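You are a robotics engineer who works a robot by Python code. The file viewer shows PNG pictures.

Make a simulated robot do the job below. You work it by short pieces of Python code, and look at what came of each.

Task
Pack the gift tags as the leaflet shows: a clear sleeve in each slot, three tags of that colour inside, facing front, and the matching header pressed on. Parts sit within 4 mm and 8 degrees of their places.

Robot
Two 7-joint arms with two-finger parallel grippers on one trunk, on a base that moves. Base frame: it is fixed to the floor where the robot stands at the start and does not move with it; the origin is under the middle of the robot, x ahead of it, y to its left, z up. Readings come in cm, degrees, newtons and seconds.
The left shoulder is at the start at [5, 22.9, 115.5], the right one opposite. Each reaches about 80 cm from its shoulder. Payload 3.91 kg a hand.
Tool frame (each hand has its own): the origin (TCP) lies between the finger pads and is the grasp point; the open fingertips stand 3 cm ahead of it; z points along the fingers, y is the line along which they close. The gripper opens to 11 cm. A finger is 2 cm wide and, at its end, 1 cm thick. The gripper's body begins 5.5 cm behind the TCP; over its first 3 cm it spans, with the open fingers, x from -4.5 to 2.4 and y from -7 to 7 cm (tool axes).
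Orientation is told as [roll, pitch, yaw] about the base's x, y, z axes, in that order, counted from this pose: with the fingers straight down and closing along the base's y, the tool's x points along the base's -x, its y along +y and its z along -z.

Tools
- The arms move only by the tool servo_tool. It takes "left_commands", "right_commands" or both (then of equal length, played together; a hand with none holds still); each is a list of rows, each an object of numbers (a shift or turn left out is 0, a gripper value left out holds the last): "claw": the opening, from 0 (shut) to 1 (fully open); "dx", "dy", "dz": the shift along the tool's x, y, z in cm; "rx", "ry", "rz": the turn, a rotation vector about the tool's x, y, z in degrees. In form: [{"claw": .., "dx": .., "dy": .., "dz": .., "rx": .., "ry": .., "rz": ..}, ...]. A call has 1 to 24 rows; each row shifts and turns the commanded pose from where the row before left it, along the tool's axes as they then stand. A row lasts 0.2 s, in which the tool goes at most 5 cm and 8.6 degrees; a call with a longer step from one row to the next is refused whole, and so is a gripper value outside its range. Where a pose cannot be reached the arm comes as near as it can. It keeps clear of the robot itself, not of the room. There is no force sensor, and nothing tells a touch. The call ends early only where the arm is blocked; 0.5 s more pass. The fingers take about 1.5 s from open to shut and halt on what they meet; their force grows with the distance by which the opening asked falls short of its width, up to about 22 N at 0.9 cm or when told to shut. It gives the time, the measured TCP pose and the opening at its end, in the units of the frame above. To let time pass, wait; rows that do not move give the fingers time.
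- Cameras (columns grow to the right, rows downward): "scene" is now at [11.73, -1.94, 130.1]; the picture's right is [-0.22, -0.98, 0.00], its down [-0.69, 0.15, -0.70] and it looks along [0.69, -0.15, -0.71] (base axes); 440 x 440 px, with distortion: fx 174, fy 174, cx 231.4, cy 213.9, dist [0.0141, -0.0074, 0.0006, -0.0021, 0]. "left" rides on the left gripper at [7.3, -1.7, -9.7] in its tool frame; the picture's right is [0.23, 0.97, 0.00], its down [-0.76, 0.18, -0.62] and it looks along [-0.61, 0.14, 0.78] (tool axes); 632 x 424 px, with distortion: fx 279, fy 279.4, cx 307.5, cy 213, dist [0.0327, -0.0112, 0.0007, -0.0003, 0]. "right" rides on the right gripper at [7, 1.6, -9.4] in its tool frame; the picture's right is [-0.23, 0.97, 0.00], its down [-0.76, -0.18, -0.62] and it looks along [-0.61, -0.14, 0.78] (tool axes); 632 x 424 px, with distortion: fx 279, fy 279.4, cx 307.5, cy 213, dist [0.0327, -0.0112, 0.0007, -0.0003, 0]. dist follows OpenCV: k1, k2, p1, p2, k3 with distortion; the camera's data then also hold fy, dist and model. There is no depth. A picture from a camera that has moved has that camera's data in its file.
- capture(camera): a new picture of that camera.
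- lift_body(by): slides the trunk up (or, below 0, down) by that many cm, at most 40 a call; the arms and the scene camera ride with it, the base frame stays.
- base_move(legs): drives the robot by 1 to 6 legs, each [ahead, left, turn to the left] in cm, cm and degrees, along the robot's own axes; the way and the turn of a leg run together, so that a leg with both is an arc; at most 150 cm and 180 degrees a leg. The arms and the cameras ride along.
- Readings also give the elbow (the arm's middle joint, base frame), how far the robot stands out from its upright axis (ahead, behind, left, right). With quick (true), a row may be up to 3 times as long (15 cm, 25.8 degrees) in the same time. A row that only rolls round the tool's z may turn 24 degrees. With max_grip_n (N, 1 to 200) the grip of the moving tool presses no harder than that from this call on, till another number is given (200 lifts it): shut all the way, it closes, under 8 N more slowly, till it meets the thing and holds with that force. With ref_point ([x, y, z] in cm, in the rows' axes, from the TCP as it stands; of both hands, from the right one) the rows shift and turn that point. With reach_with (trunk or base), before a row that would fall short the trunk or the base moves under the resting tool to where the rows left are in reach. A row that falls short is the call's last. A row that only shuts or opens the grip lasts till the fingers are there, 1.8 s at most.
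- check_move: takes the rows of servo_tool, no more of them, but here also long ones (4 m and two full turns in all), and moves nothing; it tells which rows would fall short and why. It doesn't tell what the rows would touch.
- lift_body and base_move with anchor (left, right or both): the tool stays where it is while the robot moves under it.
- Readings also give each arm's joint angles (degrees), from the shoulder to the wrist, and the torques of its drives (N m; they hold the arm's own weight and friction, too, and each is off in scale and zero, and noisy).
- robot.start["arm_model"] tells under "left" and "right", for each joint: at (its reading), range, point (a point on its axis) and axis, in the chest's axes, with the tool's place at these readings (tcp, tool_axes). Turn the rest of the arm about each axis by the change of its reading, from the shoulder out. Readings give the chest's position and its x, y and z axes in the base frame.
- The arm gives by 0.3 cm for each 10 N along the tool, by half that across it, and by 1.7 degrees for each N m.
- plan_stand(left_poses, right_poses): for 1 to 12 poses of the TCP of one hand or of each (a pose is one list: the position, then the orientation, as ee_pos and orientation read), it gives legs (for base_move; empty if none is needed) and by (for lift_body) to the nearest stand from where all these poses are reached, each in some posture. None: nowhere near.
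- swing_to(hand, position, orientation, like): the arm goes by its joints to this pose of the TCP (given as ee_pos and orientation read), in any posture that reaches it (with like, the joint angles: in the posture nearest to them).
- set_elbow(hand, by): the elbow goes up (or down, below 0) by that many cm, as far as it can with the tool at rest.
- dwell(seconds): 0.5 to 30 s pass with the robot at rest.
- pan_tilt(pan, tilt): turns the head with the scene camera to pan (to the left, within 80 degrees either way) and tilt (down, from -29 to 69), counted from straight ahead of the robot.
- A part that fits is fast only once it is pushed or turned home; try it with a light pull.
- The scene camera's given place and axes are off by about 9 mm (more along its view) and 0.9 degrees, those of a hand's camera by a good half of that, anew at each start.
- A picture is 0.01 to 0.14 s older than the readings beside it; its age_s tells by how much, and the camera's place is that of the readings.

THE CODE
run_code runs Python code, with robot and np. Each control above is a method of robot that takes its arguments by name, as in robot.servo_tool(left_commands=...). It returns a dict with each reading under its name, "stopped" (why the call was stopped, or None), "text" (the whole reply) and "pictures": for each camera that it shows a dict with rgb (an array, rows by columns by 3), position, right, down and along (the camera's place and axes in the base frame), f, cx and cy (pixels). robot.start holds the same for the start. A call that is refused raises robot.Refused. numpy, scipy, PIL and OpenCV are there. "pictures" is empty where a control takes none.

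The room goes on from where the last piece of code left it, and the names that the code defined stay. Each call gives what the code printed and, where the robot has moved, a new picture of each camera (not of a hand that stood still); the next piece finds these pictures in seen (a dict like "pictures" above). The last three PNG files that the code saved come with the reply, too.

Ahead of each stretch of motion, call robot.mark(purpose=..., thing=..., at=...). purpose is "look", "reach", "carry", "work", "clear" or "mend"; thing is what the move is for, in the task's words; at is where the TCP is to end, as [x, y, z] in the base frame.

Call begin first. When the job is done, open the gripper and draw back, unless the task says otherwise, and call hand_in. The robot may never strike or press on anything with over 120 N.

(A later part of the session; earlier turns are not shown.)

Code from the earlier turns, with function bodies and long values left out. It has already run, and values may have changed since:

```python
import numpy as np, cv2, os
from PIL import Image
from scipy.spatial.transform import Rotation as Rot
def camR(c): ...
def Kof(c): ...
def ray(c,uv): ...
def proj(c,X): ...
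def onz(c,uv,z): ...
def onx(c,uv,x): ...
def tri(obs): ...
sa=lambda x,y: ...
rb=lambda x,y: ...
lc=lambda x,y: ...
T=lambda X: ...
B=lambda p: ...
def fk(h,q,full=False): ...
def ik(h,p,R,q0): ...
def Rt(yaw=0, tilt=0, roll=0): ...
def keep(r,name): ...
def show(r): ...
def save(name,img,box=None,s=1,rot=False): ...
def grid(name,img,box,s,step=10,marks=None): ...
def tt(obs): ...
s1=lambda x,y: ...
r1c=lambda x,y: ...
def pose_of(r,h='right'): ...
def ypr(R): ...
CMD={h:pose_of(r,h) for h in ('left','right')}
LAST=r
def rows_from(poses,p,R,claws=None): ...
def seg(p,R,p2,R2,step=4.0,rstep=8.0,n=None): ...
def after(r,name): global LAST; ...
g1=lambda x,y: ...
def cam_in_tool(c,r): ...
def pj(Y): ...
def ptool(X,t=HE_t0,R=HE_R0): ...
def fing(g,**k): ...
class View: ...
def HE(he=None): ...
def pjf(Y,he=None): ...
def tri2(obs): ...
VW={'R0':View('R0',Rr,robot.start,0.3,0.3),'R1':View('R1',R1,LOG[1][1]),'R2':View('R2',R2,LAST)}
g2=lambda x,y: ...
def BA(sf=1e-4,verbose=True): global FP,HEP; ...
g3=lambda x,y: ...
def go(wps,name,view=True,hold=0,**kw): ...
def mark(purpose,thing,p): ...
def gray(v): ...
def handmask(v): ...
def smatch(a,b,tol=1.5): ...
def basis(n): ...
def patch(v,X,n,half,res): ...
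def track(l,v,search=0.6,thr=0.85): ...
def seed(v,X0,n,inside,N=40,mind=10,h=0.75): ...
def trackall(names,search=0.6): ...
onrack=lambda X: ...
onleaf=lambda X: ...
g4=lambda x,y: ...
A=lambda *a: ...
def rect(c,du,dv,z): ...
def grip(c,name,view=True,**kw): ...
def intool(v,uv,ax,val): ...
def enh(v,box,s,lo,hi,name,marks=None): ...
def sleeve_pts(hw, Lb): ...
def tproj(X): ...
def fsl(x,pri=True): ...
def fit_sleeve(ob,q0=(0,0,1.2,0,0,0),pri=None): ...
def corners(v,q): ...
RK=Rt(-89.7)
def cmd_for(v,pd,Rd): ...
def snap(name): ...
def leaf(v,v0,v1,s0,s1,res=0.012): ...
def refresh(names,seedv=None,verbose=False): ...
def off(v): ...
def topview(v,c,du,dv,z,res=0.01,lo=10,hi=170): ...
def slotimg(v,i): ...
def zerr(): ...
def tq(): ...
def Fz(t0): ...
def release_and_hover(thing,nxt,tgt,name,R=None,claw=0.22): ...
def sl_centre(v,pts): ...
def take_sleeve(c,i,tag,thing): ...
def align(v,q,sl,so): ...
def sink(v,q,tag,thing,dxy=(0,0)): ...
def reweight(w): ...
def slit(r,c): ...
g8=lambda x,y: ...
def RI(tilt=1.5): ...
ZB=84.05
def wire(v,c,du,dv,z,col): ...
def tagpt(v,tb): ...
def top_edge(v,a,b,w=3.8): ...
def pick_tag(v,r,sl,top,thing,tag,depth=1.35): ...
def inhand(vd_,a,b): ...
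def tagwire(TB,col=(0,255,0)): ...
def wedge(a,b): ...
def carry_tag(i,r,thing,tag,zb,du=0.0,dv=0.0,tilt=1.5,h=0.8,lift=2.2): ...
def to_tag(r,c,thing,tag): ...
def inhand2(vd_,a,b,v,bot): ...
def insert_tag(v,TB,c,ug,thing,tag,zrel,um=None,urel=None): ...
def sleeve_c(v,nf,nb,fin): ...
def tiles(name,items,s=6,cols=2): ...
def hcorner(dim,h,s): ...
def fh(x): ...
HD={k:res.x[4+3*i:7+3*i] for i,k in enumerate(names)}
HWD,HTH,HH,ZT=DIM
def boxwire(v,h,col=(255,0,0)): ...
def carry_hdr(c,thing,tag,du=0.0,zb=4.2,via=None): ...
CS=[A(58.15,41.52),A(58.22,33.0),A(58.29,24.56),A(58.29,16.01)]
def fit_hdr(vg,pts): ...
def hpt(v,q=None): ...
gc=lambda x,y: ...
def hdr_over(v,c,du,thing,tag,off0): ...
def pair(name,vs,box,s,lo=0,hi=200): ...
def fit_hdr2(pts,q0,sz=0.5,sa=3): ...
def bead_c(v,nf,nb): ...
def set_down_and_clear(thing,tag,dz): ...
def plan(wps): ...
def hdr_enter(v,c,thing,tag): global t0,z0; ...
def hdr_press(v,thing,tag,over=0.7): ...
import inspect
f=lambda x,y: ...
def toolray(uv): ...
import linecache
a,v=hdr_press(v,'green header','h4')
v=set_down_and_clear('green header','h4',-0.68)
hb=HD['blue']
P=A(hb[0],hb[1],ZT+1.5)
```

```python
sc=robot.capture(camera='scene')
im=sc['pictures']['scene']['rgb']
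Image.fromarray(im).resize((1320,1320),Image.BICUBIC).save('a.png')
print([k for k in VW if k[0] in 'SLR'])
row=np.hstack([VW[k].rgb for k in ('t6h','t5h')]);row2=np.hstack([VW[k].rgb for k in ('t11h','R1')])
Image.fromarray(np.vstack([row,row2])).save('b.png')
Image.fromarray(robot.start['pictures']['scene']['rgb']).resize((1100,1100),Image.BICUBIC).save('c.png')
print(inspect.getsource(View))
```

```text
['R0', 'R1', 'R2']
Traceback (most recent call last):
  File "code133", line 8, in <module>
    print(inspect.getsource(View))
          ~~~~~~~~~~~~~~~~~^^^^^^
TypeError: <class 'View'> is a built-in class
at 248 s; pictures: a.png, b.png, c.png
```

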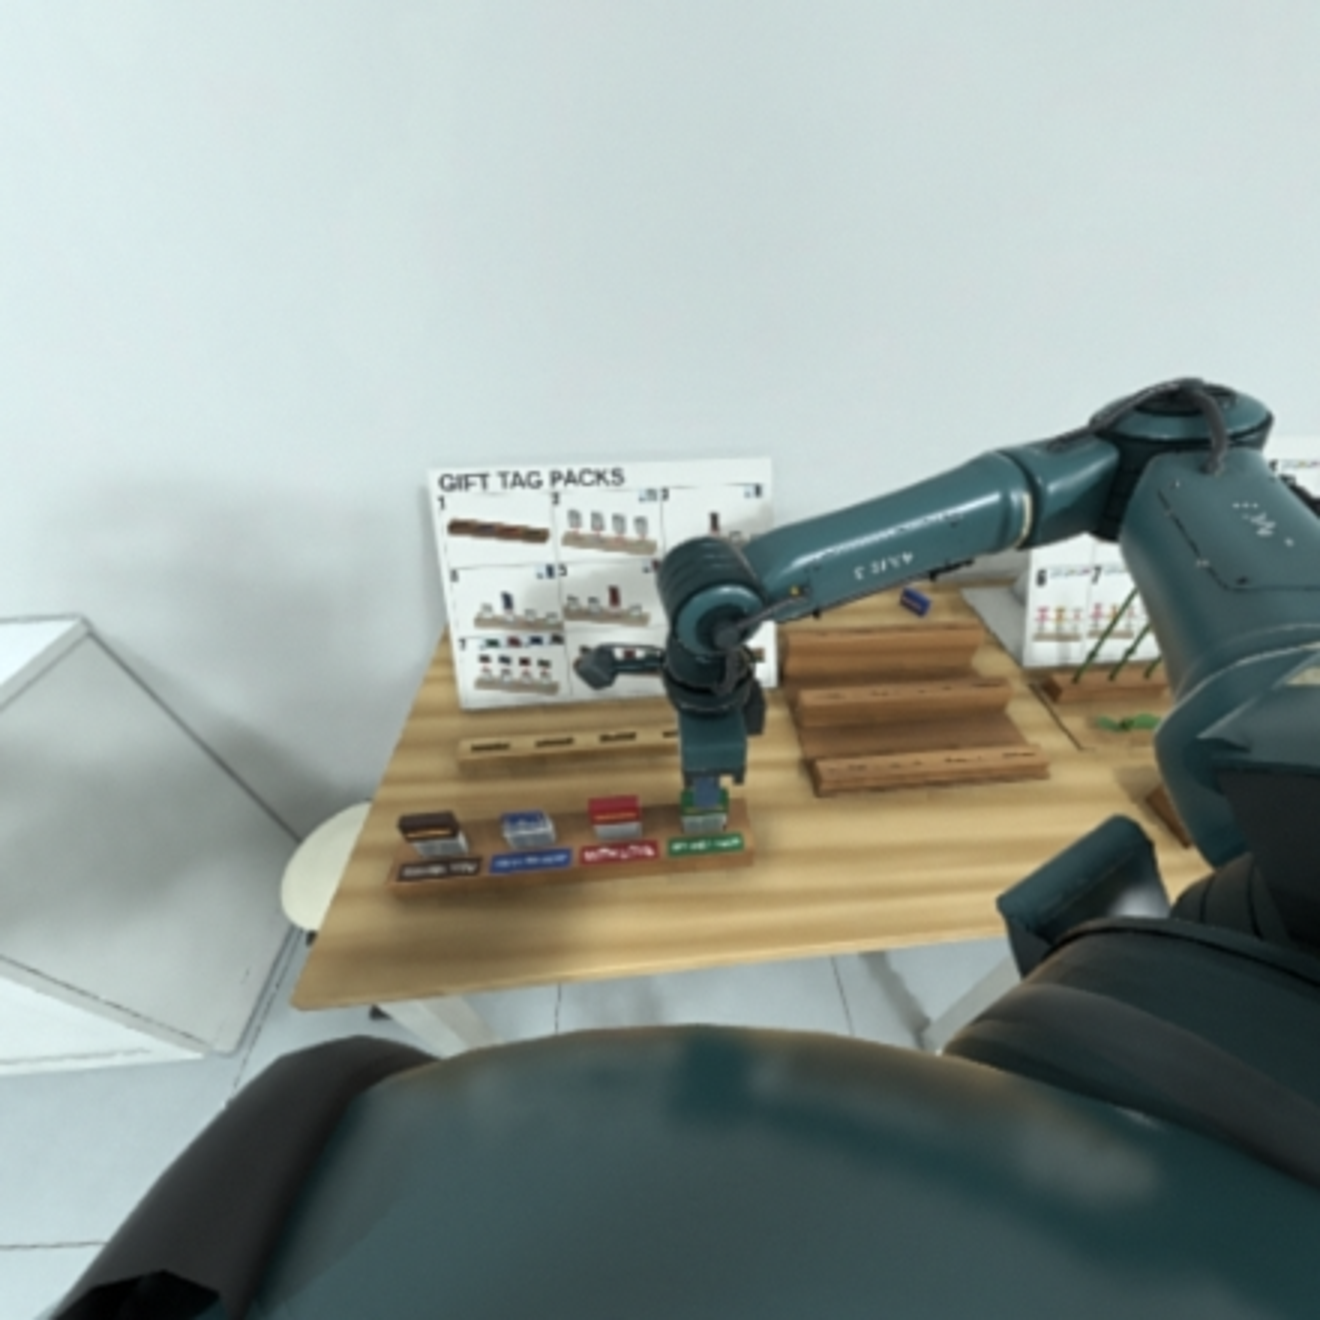

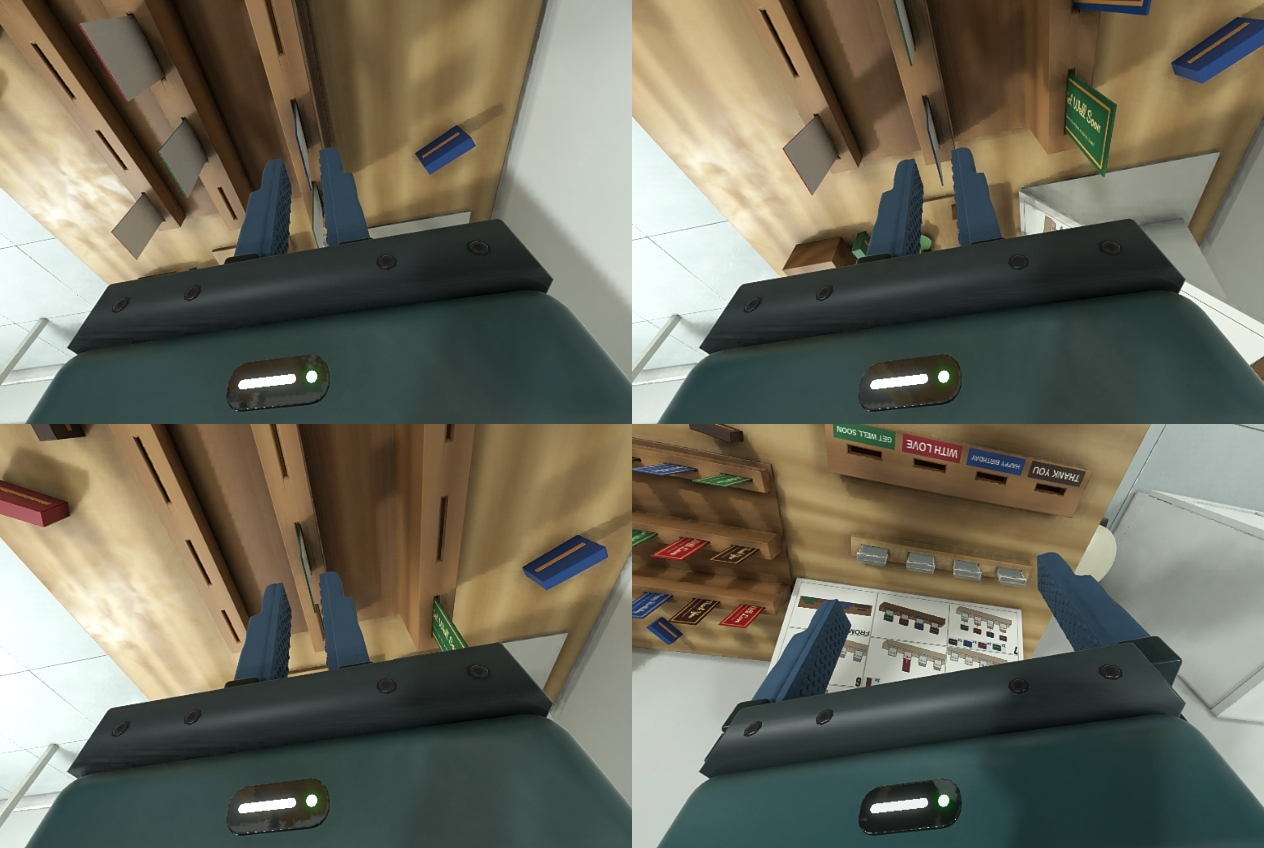

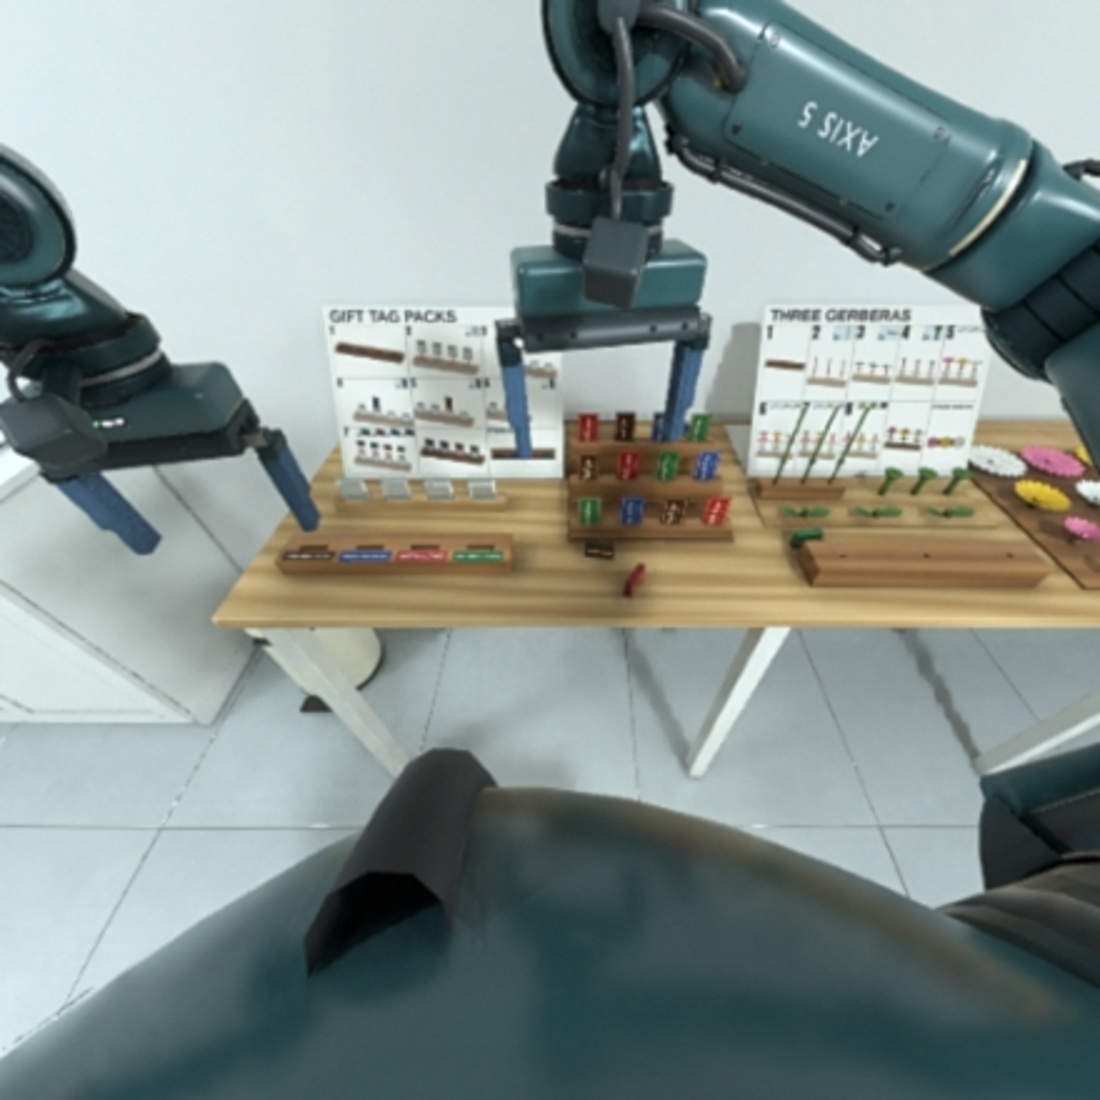

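```python
fa=enh(VW['t12h'],(490,70,600,190),6,100,220,'a.png')
fb=enh(VW['t6h'],(480,130,590,250),6,100,220,'b.png')
w=VW['t12h']
print([w.on(u,2,ZT).round(1) for u in ((546,2),(520,110),(494,217))])
print([m for m in dir(w) if not m.startswith('_')])
```

```text
[array([102.5, -18.8,  77.9]), array([102.6, -27.3,  77.9]), array([102.8, -41. ,  77.9])]
['R0', 'R_c', 'R_ee', 'c', 'cam', 'd', 'gap', 'name', 'on', 'onplane', 'p0', 'p_c', 'p_ee', 'proj', 'r', 'ray', 'rgb', 'sp', 'sr', 'tool']
at 248 s; pictures: a.png, b.png
```

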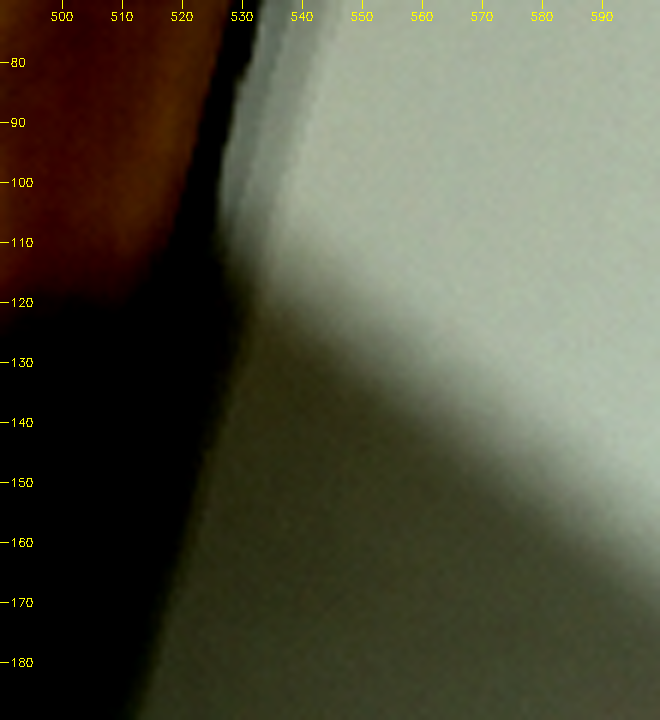

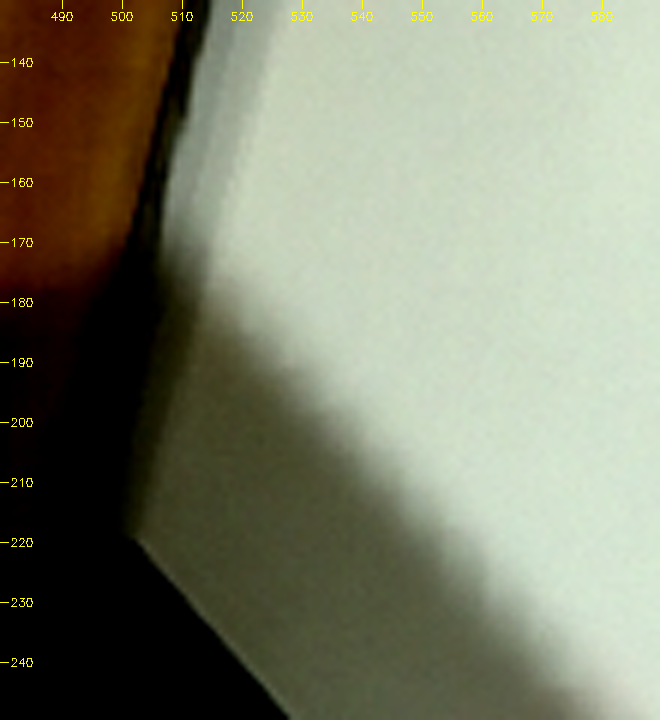

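```python
def tri2(pairs):
    M=np.zeros((3,3));b=np.zeros(3)
    for w,uv in pairs:
        a=w.on(uv,2,90.);d=w.on(uv,2,70.)-a;d/=np.linalg.norm(d);Pm=np.eye(3)-np.outer(d,d);M+=Pm;b+=Pm@a
    return np.linalg.solve(M,b)
print(tri2([(VW['t12h'],(533.5,119)),(VW['t6h'],(513.5,179))]))
for u in (103,105,107,110):
    print(u,[VW['t12h'].on(q,0,u).round(1) for q in ((533.5,119),(600,168))],[VW['t6h'].on(q,0,u).round(1) for q in ((513.5,179),(580,248))])
print(robot.start['arm_model']['right'])
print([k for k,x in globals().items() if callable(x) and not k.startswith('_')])
```

```text
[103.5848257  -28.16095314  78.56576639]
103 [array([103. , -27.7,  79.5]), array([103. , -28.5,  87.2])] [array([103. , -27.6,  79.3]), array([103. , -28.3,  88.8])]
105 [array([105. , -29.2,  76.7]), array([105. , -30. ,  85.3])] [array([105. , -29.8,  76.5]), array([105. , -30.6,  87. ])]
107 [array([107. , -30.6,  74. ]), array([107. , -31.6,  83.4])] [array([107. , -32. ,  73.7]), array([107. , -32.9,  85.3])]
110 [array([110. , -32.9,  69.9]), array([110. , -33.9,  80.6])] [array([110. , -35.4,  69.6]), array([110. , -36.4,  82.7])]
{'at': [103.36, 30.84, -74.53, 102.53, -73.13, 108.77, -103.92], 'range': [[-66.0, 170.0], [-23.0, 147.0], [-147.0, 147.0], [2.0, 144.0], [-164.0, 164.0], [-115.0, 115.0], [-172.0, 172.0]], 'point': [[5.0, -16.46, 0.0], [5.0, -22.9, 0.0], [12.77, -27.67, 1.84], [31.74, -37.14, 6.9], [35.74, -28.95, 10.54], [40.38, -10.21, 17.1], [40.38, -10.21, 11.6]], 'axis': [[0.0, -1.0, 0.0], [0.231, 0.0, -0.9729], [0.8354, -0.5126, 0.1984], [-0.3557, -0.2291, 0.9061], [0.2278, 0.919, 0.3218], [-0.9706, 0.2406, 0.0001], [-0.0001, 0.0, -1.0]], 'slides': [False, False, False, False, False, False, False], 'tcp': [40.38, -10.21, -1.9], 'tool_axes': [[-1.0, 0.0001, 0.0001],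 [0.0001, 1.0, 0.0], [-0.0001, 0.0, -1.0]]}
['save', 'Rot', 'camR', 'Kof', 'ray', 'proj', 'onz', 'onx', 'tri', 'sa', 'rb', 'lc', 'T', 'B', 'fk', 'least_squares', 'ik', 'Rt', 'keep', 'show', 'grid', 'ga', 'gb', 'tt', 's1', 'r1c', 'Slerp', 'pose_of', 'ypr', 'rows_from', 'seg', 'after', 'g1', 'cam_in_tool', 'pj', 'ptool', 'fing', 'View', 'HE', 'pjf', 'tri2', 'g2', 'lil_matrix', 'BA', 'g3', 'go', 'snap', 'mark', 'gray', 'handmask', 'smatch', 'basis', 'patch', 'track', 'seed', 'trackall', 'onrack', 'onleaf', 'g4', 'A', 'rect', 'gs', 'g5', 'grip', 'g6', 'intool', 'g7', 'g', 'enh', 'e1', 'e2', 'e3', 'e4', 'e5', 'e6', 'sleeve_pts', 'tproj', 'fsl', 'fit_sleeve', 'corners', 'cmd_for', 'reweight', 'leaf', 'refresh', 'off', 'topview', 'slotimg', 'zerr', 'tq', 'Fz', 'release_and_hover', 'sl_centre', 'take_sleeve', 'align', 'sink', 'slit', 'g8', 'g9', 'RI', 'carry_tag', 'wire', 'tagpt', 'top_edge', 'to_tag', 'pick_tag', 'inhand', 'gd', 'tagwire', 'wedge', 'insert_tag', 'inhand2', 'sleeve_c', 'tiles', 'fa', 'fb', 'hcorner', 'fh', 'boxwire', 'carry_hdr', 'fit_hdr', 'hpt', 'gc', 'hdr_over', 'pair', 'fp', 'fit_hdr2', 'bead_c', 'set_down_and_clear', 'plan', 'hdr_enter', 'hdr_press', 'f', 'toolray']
at 248 s; pictures: none, as the robot has not moved
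```

```python
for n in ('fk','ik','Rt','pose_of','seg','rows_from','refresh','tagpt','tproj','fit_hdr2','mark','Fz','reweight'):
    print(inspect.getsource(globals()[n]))
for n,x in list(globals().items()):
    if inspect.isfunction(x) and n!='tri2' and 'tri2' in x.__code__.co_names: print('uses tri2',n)
def tobase(p,R):
    Rb=Rot.from_euler('z',-12.7,degrees=True).as_matrix()
    return list(map(float,B(p)))
ps=[tobase(A(hb[0],hb[1],82.2),None)+[0,0,29.2-12.7],tobase(A(*CS[1],88.3),None)+[0,0,-89.7-12.7]]
print(robot.plan_stand(right_poses=ps)['text'])
```

```text
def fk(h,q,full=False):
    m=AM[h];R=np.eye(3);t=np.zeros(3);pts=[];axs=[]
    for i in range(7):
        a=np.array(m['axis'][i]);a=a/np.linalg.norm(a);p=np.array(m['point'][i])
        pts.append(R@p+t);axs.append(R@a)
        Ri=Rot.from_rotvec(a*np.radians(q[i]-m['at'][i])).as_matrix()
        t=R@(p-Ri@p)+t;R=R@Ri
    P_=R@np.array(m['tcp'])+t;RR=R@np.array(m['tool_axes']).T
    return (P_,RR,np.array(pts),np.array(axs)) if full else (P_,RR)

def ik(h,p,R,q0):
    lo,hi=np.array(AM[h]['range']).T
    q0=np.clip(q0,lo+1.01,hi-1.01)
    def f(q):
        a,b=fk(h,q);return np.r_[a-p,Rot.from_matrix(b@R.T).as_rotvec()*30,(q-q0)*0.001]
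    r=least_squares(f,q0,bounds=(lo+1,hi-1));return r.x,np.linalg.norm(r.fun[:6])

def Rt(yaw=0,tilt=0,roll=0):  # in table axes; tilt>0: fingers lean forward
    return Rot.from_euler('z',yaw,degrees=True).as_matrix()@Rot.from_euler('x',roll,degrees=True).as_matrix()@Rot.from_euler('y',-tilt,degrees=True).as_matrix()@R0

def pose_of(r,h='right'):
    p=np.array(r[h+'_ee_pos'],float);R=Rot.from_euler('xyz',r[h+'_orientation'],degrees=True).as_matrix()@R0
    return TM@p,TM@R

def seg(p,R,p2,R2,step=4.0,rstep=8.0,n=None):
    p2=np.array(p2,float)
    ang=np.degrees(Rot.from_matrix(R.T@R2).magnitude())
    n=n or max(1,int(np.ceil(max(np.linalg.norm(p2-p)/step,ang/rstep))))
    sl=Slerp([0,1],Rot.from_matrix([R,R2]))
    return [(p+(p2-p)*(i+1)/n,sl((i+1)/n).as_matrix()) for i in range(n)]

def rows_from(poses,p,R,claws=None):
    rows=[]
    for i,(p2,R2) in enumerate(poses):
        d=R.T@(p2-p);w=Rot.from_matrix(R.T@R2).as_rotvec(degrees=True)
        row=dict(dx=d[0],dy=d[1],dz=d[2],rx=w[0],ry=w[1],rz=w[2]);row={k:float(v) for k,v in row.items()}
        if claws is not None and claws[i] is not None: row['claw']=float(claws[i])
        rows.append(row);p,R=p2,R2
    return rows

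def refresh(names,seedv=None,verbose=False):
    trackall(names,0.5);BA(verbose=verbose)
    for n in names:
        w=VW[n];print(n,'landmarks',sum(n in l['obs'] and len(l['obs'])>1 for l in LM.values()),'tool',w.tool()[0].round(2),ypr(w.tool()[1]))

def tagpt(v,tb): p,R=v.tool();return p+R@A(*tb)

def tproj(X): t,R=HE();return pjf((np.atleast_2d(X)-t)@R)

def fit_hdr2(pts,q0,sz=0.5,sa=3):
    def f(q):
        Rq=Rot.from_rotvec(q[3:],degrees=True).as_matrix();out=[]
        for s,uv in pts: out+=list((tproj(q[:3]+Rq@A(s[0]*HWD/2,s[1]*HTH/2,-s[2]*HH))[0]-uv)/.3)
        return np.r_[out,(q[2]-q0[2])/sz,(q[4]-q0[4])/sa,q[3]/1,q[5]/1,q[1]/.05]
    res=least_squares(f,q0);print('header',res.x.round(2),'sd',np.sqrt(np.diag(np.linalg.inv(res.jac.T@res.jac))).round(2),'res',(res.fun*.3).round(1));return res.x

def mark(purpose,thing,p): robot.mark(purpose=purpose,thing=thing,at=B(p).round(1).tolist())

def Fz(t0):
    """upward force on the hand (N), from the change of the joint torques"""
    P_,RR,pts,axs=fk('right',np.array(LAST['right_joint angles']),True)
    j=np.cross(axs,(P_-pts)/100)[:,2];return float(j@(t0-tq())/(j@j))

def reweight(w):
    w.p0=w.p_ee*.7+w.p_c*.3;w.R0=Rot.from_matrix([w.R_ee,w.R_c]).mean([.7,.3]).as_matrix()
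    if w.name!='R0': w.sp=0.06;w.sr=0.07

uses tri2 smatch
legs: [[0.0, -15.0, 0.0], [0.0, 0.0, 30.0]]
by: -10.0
at 248 s; pictures: scene
```

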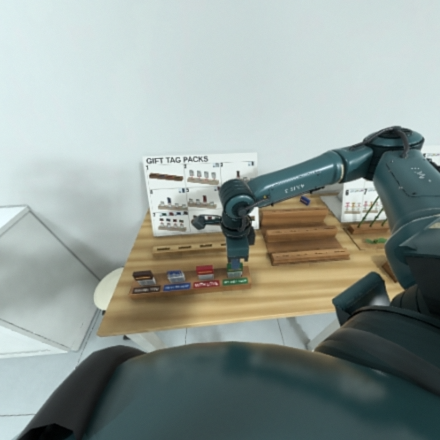

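```python
import ast
triN=tri2
for k in list(linecache.cache):
    if k.startswith('code'):
        s=''.join(linecache.cache[k][2])
        if 'def tri2' in s and 'pairs' not in s.split('def tri2')[1][:12]:
            for nd in ast.parse(s).body:
                if isinstance(nd,ast.FunctionDef) and nd.name=='tri2': exec(ast.get_source_segment(s,nd),globals());print('restored from',k)
def Rz(a): return Rot.from_euler('z',a,degrees=True).as_matrix()
def solve(stand,p,R,q0,cz=115.8):
    Rc=Rz(stand[2]);o=A(stand[0],stand[1],cz)
    q,e=ik('right',Rc.T@(p-o),Rc.T@R,np.array(q0,float))
    pts=fk('right',q,True)[2]
    return q,e,Rc@pts[3]+o,Rc@pts[1]+o
qn=np.array(LAST['right_joint angles'])
print(T(LAST['chest position']),solve((19.4,19.3,22.9),*CMD['right'],qn))
for st in [(20,3,45),(20,0,45),(21,2,45),(20,0,52),(22,3,42)]:
    print(st)
    q=qn.copy()
    for nm,p,R,qq in [('hdr',A(hb[0],hb[1],82.2),Rt(29.2),[95,75,-100,30,-90,80,140]),('hov',A(hb[0],hb[1],86.),Rt(29.2),[95,75,-100,30,-90,80,140]),('slot',A(*CS[1],88.3),RK,qn)]:
        q,e,el,sh=solve(st,p,R,qq);print('  ',nm,q.round(0),round(e,2),'elbow',el.round(0),'sh',sh.round(1))
```

```text
restored from code14
[ 19.36  19.25 115.78] (array([  94.4516861 ,   51.76068914, -106.12030239,  127.70241861,
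        -95.59427972,   78.34286244,    8.71976361]), np.float64(2.0112042833577294e-06), array([ 60.9836421 , -13.13762225, 116.85310135]), array([ 32.91686549,   0.15047396, 115.8       ]))
(20, 3, 45)
   hdr [  72.   74. -102.   39.  -69.   67.  157.] 0.0 elbow [ 67. -23. 112.] sh [ 39.7  -9.7 115.8]
   hov [  80.   78. -104.   45.  -74.   72.  160.] 0.0 elbow [ 67. -25. 114.] sh [ 39.7  -9.7 115.8]
   slot [  88.   20. -102.   86.  -91.   77.   21.] 0.0 elbow [ 67.   5. 114.] sh [ 39.7  -9.7 115.8]
(20, 0, 45)
   hdr [  73.   73. -103.   43.  -71.   67.  163.] 0.0 elbow [ 68. -26. 112.] sh [ 39.7 -12.7 115.8]
   hov [  81.   77. -104.   48.  -76.   72.  165.] 0.0 elbow [ 67. -27. 114.] sh [ 39.7 -12.7 115.8]
   slot [  87.   15. -101.   78.  -90.   78.   18.] 0.0 elbow [ 66.   5. 114.] sh [ 39.7 -12.7 115.8]
(21, 2, 45)
   hdr [  74.   77. -105.   47.  -71.   66.  162.] 0.0 elbow [ 68. -26. 113.] sh [ 40.7 -10.7 115.8]
   hov [  82.   80. -105.   51.  -76.   71.  165.] 0.0 elbow [ 67. -27. 114.] sh [ 40.7 -10.7 115.8]
   slot [  87.   18. -102.   85.  -91.   77.   22.] 0.0 elbow [ 67.   5. 114.] sh [ 40.7 -10.7 115.8]
(20, 0, 52)
   hdr [  75.   84. -110.   48.  -66.   64.  161.] 0.0 elbow [ 68. -25. 114.] sh [ 41.1 -10.2 115.8]
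   hov [  84.   88. -109.   52.  -74.   70.  164.] 0.0 elbow [ 67. -27. 115.] sh [ 41.1 -10.2 115.8]
   slot [  88.   25. -102.   86.  -91.   77.   23.] 0.0 elbow [ 68.   5. 114.] sh [ 41.1 -10.2 115.8]
(22, 3, 42)
   hdr [  75.   75. -104.   48.  -73.   66.  163.] 0.0 elbow [ 68. -26. 113.] sh [ 41.  -10.7 115.8]
   hov [  82.   78. -105.   53.  -77.   71.  165.] 0.0 elbow [ 67. -27. 114.] sh [ 41.  -10.7 115.8]
   slot [  87.   15. -102.   85.  -92.   77.   22.] 0.0 elbow [ 68.   5. 114.] sh [ 41.  -10.7 115.8]
at 248 s; pictures: none, as the robot has not moved
```

```python
for st in [(21.5,6,45),(21,7,47),(20.5,5,45)]:
    print(st)
    for nm,p,R,qq in [('hdr',A(hb[0],hb[1],82.2),Rt(29.2),[85,75,-105,40,-80,70,150]),('hov',A(hb[0],hb[1],86.),Rt(29.2),[85,75,-105,40,-80,70,150]),('slot',A(*CS[1],88.3),RK,qn)]:
        q,e,el,sh=solve(st,p,R,qq);print('  ',nm,q.round(0),round(e,2),'elbow',el.round(0),'sh',sh.round(1))
Lp=robot.capture(camera='left')['pictures']['left']
Image.fromarray(np.vstack([np.hstack([VW['h1c'].rgb,VW['h4c'].rgb]),np.hstack([VW['h3h'].rgb,Lp['rgb']])])).save('a.png')
w=VW['h4c']
for z in (0,20,30,50): print(z,[w.on(u,2,z).round(0)[:2] for u in ((0,95),(42,200),(30,235),(185,108),(50,175))])
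```

```text
(21.5, 6, 45)
   hdr [  74.   79. -108.   44.  -67.   65.  156.] 0.0 elbow [ 68. -23. 113.] sh [ 41.2  -6.7 115.8]
   hov [  82.   83. -107.   49.  -74.   71.  159.] 0.0 elbow [ 67. -24. 114.] sh [ 41.2  -6.7 115.8]
   slot [  88.   24. -103.   96.  -93.   77.   26.] 0.0 elbow [ 70.   6. 114.] sh [ 41.2  -6.7 115.8]
(21, 7, 47)
   hdr [  72.   81. -108.   40.  -63.   65.  152.] 0.0 elbow [ 68. -21. 113.] sh [ 41.2  -5.  115.8]
   hov [  80.   85. -107.   46.  -71.   70.  155.] 0.0 elbow [ 67. -23. 114.] sh [ 41.2  -5.  115.8]
   slot [  88.   29. -103.   99.  -94.   76.   28.] 0.0 elbow [ 70.   6. 115.] sh [ 41.2  -5.  115.8]
(20.5, 5, 45)
   hdr [  73.   76. -106.   40.  -66.   66.  155.] 0.0 elbow [ 67. -22. 112.] sh [ 40.2  -7.7 115.8]
   hov [  81.   80. -106.   45.  -73.   71.  158.] 0.0 elbow [ 67. -24. 114.] sh [ 40.2  -7.7 115.8]
   slot [  88.   23. -103.   92.  -92.   77.   24.] 0.0 elbow [ 68.   6. 114.] sh [ 40.2  -7.7 115.8]
0 [array([-47.,  17.]), array([-67., -23.]), array([-89., -39.]), array([12.,  0.]), array([-54., -13.])]
20 [array([-26.,  19.]), array([-42., -14.]), array([-60., -27.]), array([21.,  5.]), array([-32.,  -6.])]
30 [array([-15.,  19.]), array([-30.,  -9.]), array([-45., -21.]), array([26.,  7.]), array([-21.,  -2.])]
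50 [array([ 6., 21.]), array([-5., -0.]), array([-16.,  -8.]), array([35., 12.]), array([2., 5.])]
at 248 s; pictures: a.png
```

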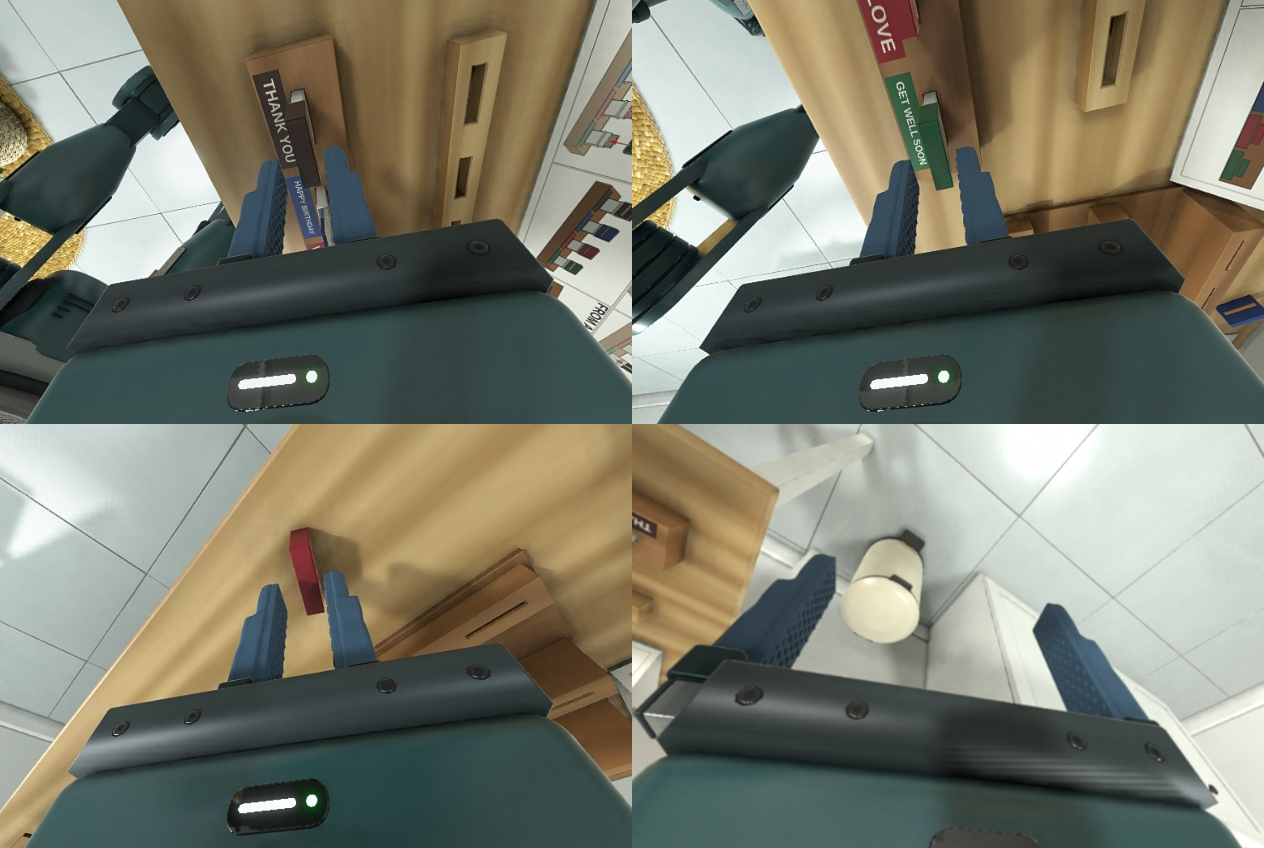

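```python
fa=enh(VW['h1c'],(0,30,260,400),3,0,160,'a.png')
fb=enh(VW['t1p'],(0,30,260,400),3,0,160,'b.png')
fc=enh(VW['h4c'],(0,0,260,370),3,0,160,'c.png')
```

```text
at 248 s; pictures: a.png, b.png, c.png
```

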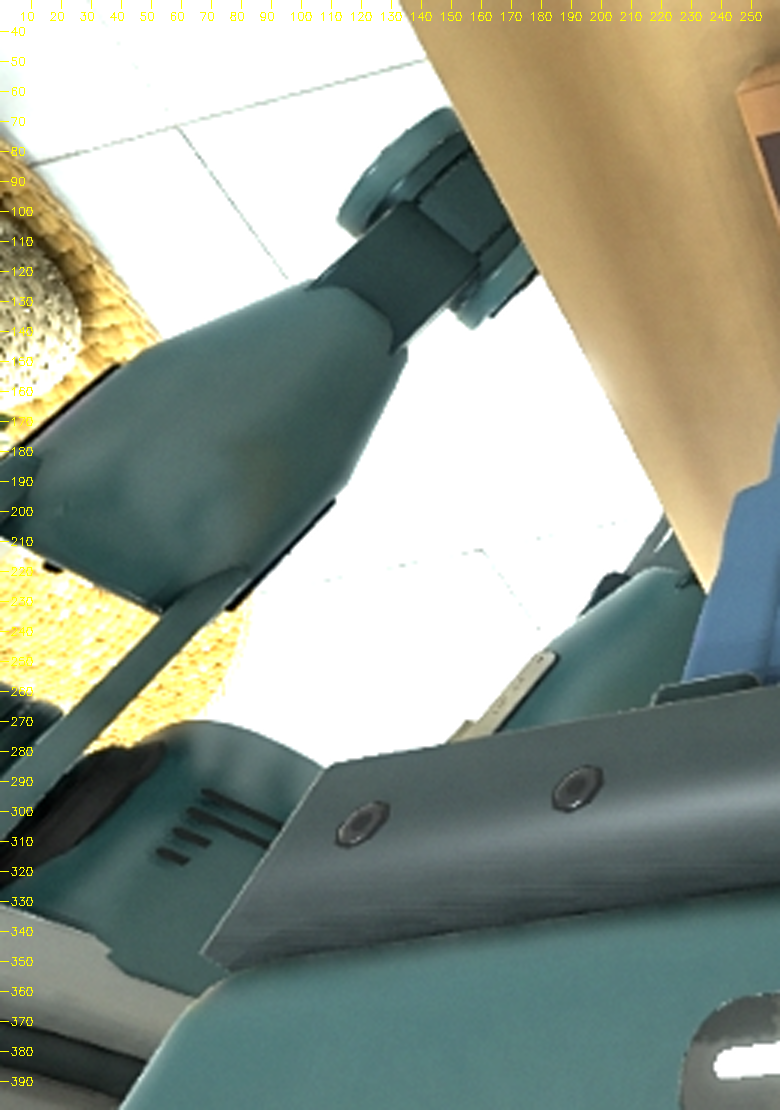

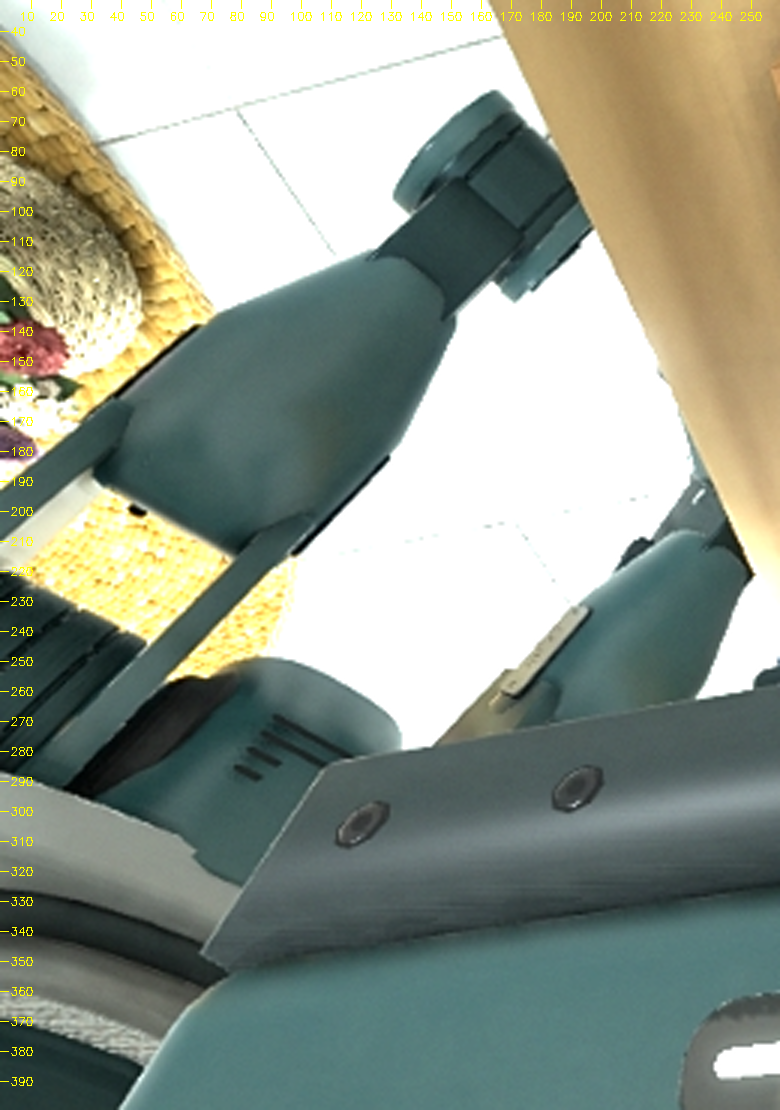

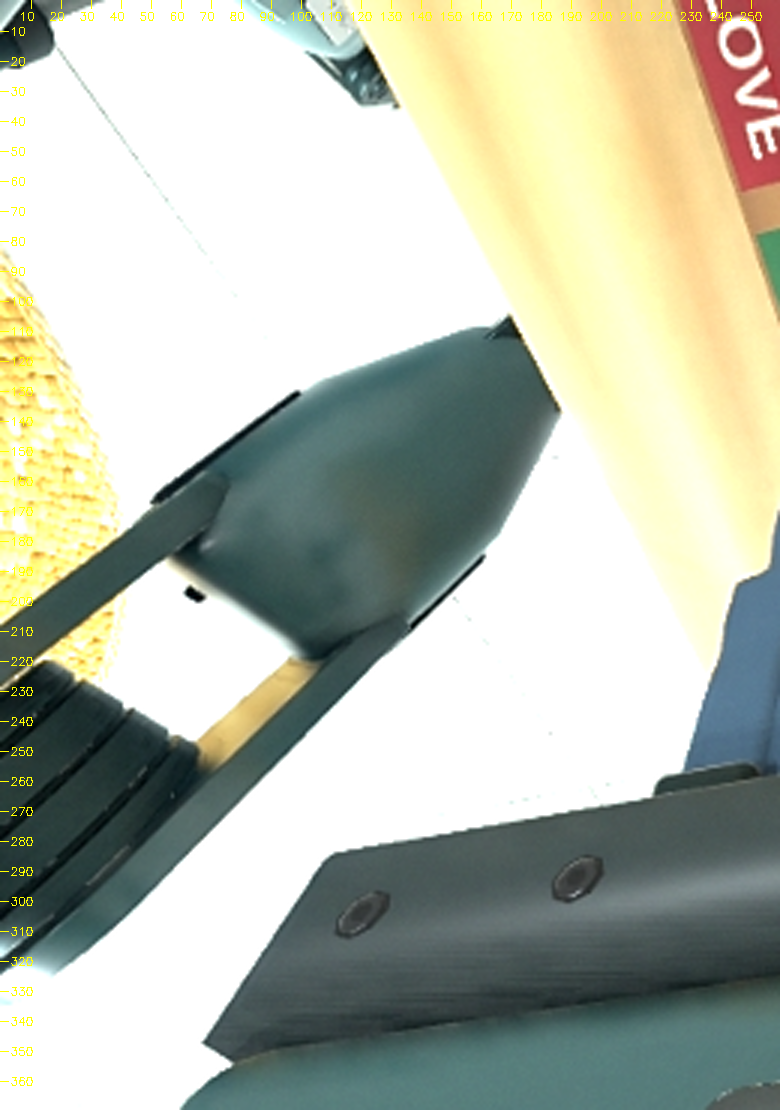

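```python
def arc(p0,y0,p1,y1,n,claw=None):
    return [dict(p=p0+(p1-p0)*(i+1)/n,R=Rt(y0+(y1-y0)*(i+1)/n),n=1,claw=claw) for i in range(n)]
p0=CMD['right'][0];p1=A(59.6,13.2,93.6);p2=A(64,2,95)
wp=arc(p0,-89.7,p1,-114,3)+arc(p1,-114,p2,-206,11)
print(plan(wp))
for k in list(linecache.cache):
    if k.startswith('code'):
        s=''.join(linecache.cache[k][2])
        try: body=ast.parse(s).body
        except: continue
        for nd in body:
            if isinstance(nd,ast.ClassDef) or (isinstance(nd,ast.FunctionDef) and nd.name in('trackall','track','BA','T','B','patch')): print('#',k);print(ast.get_source_segment(s,nd))
```

```text
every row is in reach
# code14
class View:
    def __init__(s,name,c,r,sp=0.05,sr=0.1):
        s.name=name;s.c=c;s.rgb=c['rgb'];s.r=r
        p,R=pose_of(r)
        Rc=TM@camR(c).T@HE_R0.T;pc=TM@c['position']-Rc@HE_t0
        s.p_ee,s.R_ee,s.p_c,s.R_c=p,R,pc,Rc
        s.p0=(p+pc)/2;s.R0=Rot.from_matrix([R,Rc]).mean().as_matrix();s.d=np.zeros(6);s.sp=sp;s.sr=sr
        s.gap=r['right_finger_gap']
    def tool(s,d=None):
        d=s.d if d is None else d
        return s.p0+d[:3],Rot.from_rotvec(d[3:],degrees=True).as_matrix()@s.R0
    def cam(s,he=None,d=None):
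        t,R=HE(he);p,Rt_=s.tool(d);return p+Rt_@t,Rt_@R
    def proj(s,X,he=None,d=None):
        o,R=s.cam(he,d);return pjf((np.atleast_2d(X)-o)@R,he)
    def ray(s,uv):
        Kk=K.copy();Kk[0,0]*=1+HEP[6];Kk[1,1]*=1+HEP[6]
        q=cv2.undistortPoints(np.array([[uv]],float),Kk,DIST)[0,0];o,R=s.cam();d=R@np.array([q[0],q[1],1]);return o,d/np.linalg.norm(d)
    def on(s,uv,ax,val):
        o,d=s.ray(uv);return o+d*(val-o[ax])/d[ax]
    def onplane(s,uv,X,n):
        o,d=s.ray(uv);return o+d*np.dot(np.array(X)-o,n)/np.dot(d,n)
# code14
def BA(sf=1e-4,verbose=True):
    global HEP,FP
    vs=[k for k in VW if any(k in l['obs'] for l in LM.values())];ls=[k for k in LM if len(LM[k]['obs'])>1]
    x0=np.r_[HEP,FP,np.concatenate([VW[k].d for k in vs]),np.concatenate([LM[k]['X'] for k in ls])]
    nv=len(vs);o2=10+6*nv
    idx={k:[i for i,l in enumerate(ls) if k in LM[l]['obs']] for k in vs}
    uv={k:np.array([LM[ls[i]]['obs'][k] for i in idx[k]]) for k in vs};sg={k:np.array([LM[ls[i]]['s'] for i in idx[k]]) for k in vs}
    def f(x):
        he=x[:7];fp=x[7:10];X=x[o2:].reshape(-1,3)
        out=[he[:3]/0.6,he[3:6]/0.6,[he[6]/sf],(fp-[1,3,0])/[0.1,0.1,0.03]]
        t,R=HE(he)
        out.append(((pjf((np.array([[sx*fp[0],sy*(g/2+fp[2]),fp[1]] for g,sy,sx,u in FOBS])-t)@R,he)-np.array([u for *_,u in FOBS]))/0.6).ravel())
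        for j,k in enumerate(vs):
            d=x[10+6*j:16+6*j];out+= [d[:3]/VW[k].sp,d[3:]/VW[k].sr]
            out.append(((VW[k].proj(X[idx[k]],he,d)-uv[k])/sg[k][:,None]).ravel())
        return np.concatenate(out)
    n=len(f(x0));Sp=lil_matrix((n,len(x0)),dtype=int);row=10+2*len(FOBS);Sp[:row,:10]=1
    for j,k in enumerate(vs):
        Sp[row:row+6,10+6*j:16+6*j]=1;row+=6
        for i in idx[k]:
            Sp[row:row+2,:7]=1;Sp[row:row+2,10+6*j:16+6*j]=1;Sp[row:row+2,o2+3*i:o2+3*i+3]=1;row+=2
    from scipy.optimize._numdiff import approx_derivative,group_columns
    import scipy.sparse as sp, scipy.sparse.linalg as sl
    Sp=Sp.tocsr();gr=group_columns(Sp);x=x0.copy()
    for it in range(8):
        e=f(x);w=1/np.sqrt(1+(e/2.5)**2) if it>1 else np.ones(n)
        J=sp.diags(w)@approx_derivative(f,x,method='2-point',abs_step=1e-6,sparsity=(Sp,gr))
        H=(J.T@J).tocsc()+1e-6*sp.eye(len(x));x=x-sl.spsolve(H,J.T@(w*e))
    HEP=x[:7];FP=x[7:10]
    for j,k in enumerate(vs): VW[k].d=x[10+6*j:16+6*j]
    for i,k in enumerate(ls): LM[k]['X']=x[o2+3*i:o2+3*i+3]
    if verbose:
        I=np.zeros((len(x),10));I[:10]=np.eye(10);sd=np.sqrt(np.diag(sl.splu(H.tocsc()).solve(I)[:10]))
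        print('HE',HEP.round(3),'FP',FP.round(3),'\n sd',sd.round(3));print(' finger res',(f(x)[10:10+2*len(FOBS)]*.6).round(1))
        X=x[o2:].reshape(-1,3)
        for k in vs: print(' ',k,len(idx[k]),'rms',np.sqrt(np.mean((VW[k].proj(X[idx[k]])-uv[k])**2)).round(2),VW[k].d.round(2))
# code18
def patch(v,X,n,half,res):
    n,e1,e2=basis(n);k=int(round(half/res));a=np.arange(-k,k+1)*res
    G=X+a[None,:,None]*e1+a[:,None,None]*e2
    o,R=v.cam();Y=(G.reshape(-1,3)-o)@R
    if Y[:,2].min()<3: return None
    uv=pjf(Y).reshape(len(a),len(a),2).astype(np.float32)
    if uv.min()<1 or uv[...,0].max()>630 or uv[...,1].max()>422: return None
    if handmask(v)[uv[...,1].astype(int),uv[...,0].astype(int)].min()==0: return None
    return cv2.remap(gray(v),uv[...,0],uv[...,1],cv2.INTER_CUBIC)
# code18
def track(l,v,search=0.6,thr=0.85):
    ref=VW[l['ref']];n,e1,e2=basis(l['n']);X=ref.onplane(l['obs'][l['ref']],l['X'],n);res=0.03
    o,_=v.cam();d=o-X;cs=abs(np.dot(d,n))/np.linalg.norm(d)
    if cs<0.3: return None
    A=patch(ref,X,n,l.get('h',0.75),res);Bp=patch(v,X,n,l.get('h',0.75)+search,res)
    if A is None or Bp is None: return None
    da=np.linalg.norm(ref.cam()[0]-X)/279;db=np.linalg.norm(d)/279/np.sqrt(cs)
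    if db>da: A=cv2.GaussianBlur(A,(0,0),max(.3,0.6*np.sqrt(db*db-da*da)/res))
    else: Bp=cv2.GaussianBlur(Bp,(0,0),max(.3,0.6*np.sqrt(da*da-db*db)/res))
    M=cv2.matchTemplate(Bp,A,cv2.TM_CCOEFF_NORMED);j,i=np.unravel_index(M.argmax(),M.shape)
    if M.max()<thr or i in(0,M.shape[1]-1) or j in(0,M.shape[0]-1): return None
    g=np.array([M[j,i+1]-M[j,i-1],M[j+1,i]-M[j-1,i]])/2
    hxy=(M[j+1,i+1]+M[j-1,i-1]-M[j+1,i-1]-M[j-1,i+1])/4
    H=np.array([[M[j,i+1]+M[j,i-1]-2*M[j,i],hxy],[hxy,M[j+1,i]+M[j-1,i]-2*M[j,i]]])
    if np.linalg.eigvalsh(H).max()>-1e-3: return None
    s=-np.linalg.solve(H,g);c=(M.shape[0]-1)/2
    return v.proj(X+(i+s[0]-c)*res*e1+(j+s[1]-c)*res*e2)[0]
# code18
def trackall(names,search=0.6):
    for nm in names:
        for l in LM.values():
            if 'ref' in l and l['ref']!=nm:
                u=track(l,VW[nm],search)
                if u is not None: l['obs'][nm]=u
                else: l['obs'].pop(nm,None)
at 248 s; pictures: scene
```

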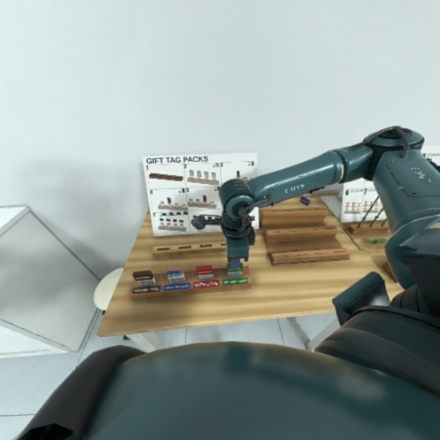

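```python
mark('reach','blue header',(hb[0],hb[1],82.2))
va=go(wp,'b0');refresh(['b0'])
x,y,hd=LAST['robot x, y, heading'];cur=T([x,y,0])[:2];psi=hd+12.7;goal=A(21,7);dpsi=47-psi
d=Rz(-(psi+dpsi/2))[:2,:2]@(goal-cur)*(np.radians(dpsi/2)/np.sin(np.radians(dpsi/2)));print(cur,psi,d,dpsi)
r=robot.base_move(legs=[[float(d[0]),float(d[1]),float(dpsi)]])
CMD['right']=pose_of(r);after(r,'b1');print(r['text'])
vb=snap('b1')
Image.fromarray(np.hstack([va.rgb,vb.rgb])).save('a.png')
```

```text
b0 t 250.9 stopped None | pos [64.03  1.84 94.95] ori [-1.000e-01  0.000e+00  1.541e+02] gap 2.4 | err [ 0.03 -0.16 -0.05] [ 0.09 -0.04  0.1 ]
   q [96.8, 81.2, -101.0, 126.2, -91.7, 85.7, 93.8] elbow [ 50.85 -25.15 116.05] chest z 115.82 tq [6.56, -0.16, 6.57, -1.19, -0.07, -0.08, -0.16]
b0 landmarks 0 tool [64.08  1.83 94.96] [-1.3000e-01 -1.0000e-02  1.5407e+02]
[19.42 19.6 ] 22.9 [ -5.96689268 -11.31597519] 24.1
b1 t 252.6 stopped None | pos [68.79  9.17 94.94] ori [-1.000e-01  1.000e-01  1.787e+02] gap 2.4 | err [0. 0. 0.] [0. 0. 0.]
   q [96.8, 81.1, -101.1, 126.2, -91.8, 85.8, 93.7] elbow [ 67.94 -20.98 116.12] chest z 115.75 tq [7.0, -0.45, 6.11, -0.52, -0.03, -0.11, -0.14]
time_s: 252.6
left_ee_pos: [29.37, 52.92, 101.15]
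left_orientation: [-0.2, -0.1, 34.6]
left_finger_gap: 11.0
left_joint angles: [84.9, 84.6, -75.9, 120.1, 94.2, -97.8, 35.7]
left_joint torques: [7.67, -0.75, 4.57, -0.63, 0.15, -0.2, -0.09]
left_elbow: [-0.61, 51.41, 115.76]
right_ee_pos: [69.12, -6.18, 94.94]
right_orientation: [-0.1, 0.1, 166.0]
right_finger_gap: 2.4
right_joint angles: [96.8, 81.1, -101.1, 126.2, -91.8, 85.8, 93.7]
right_joint torques: [7.0, -0.45, 6.11, -0.52, -0.03, -0.11, -0.14]
right_elbow: [61.67, -35.4, 116.12]
trunk travel left (down, up): [-37.7, 12.6]
robot x, y, heading: [21.87, 2.04, 34.4]
stands out: [40.1, 29.5, 59.9, 59.6]
chest position: [21.97, 1.93, 115.75]
chest axes: [[0.8232, 0.5677, -0.0003], [-0.5677, 0.8232, -0.0002], [0.0001, 0.0003, 1.0]]
head pan, tilt: [-28.1, 42.1]
at 253 s; pictures: scene, right, left, a.png
```

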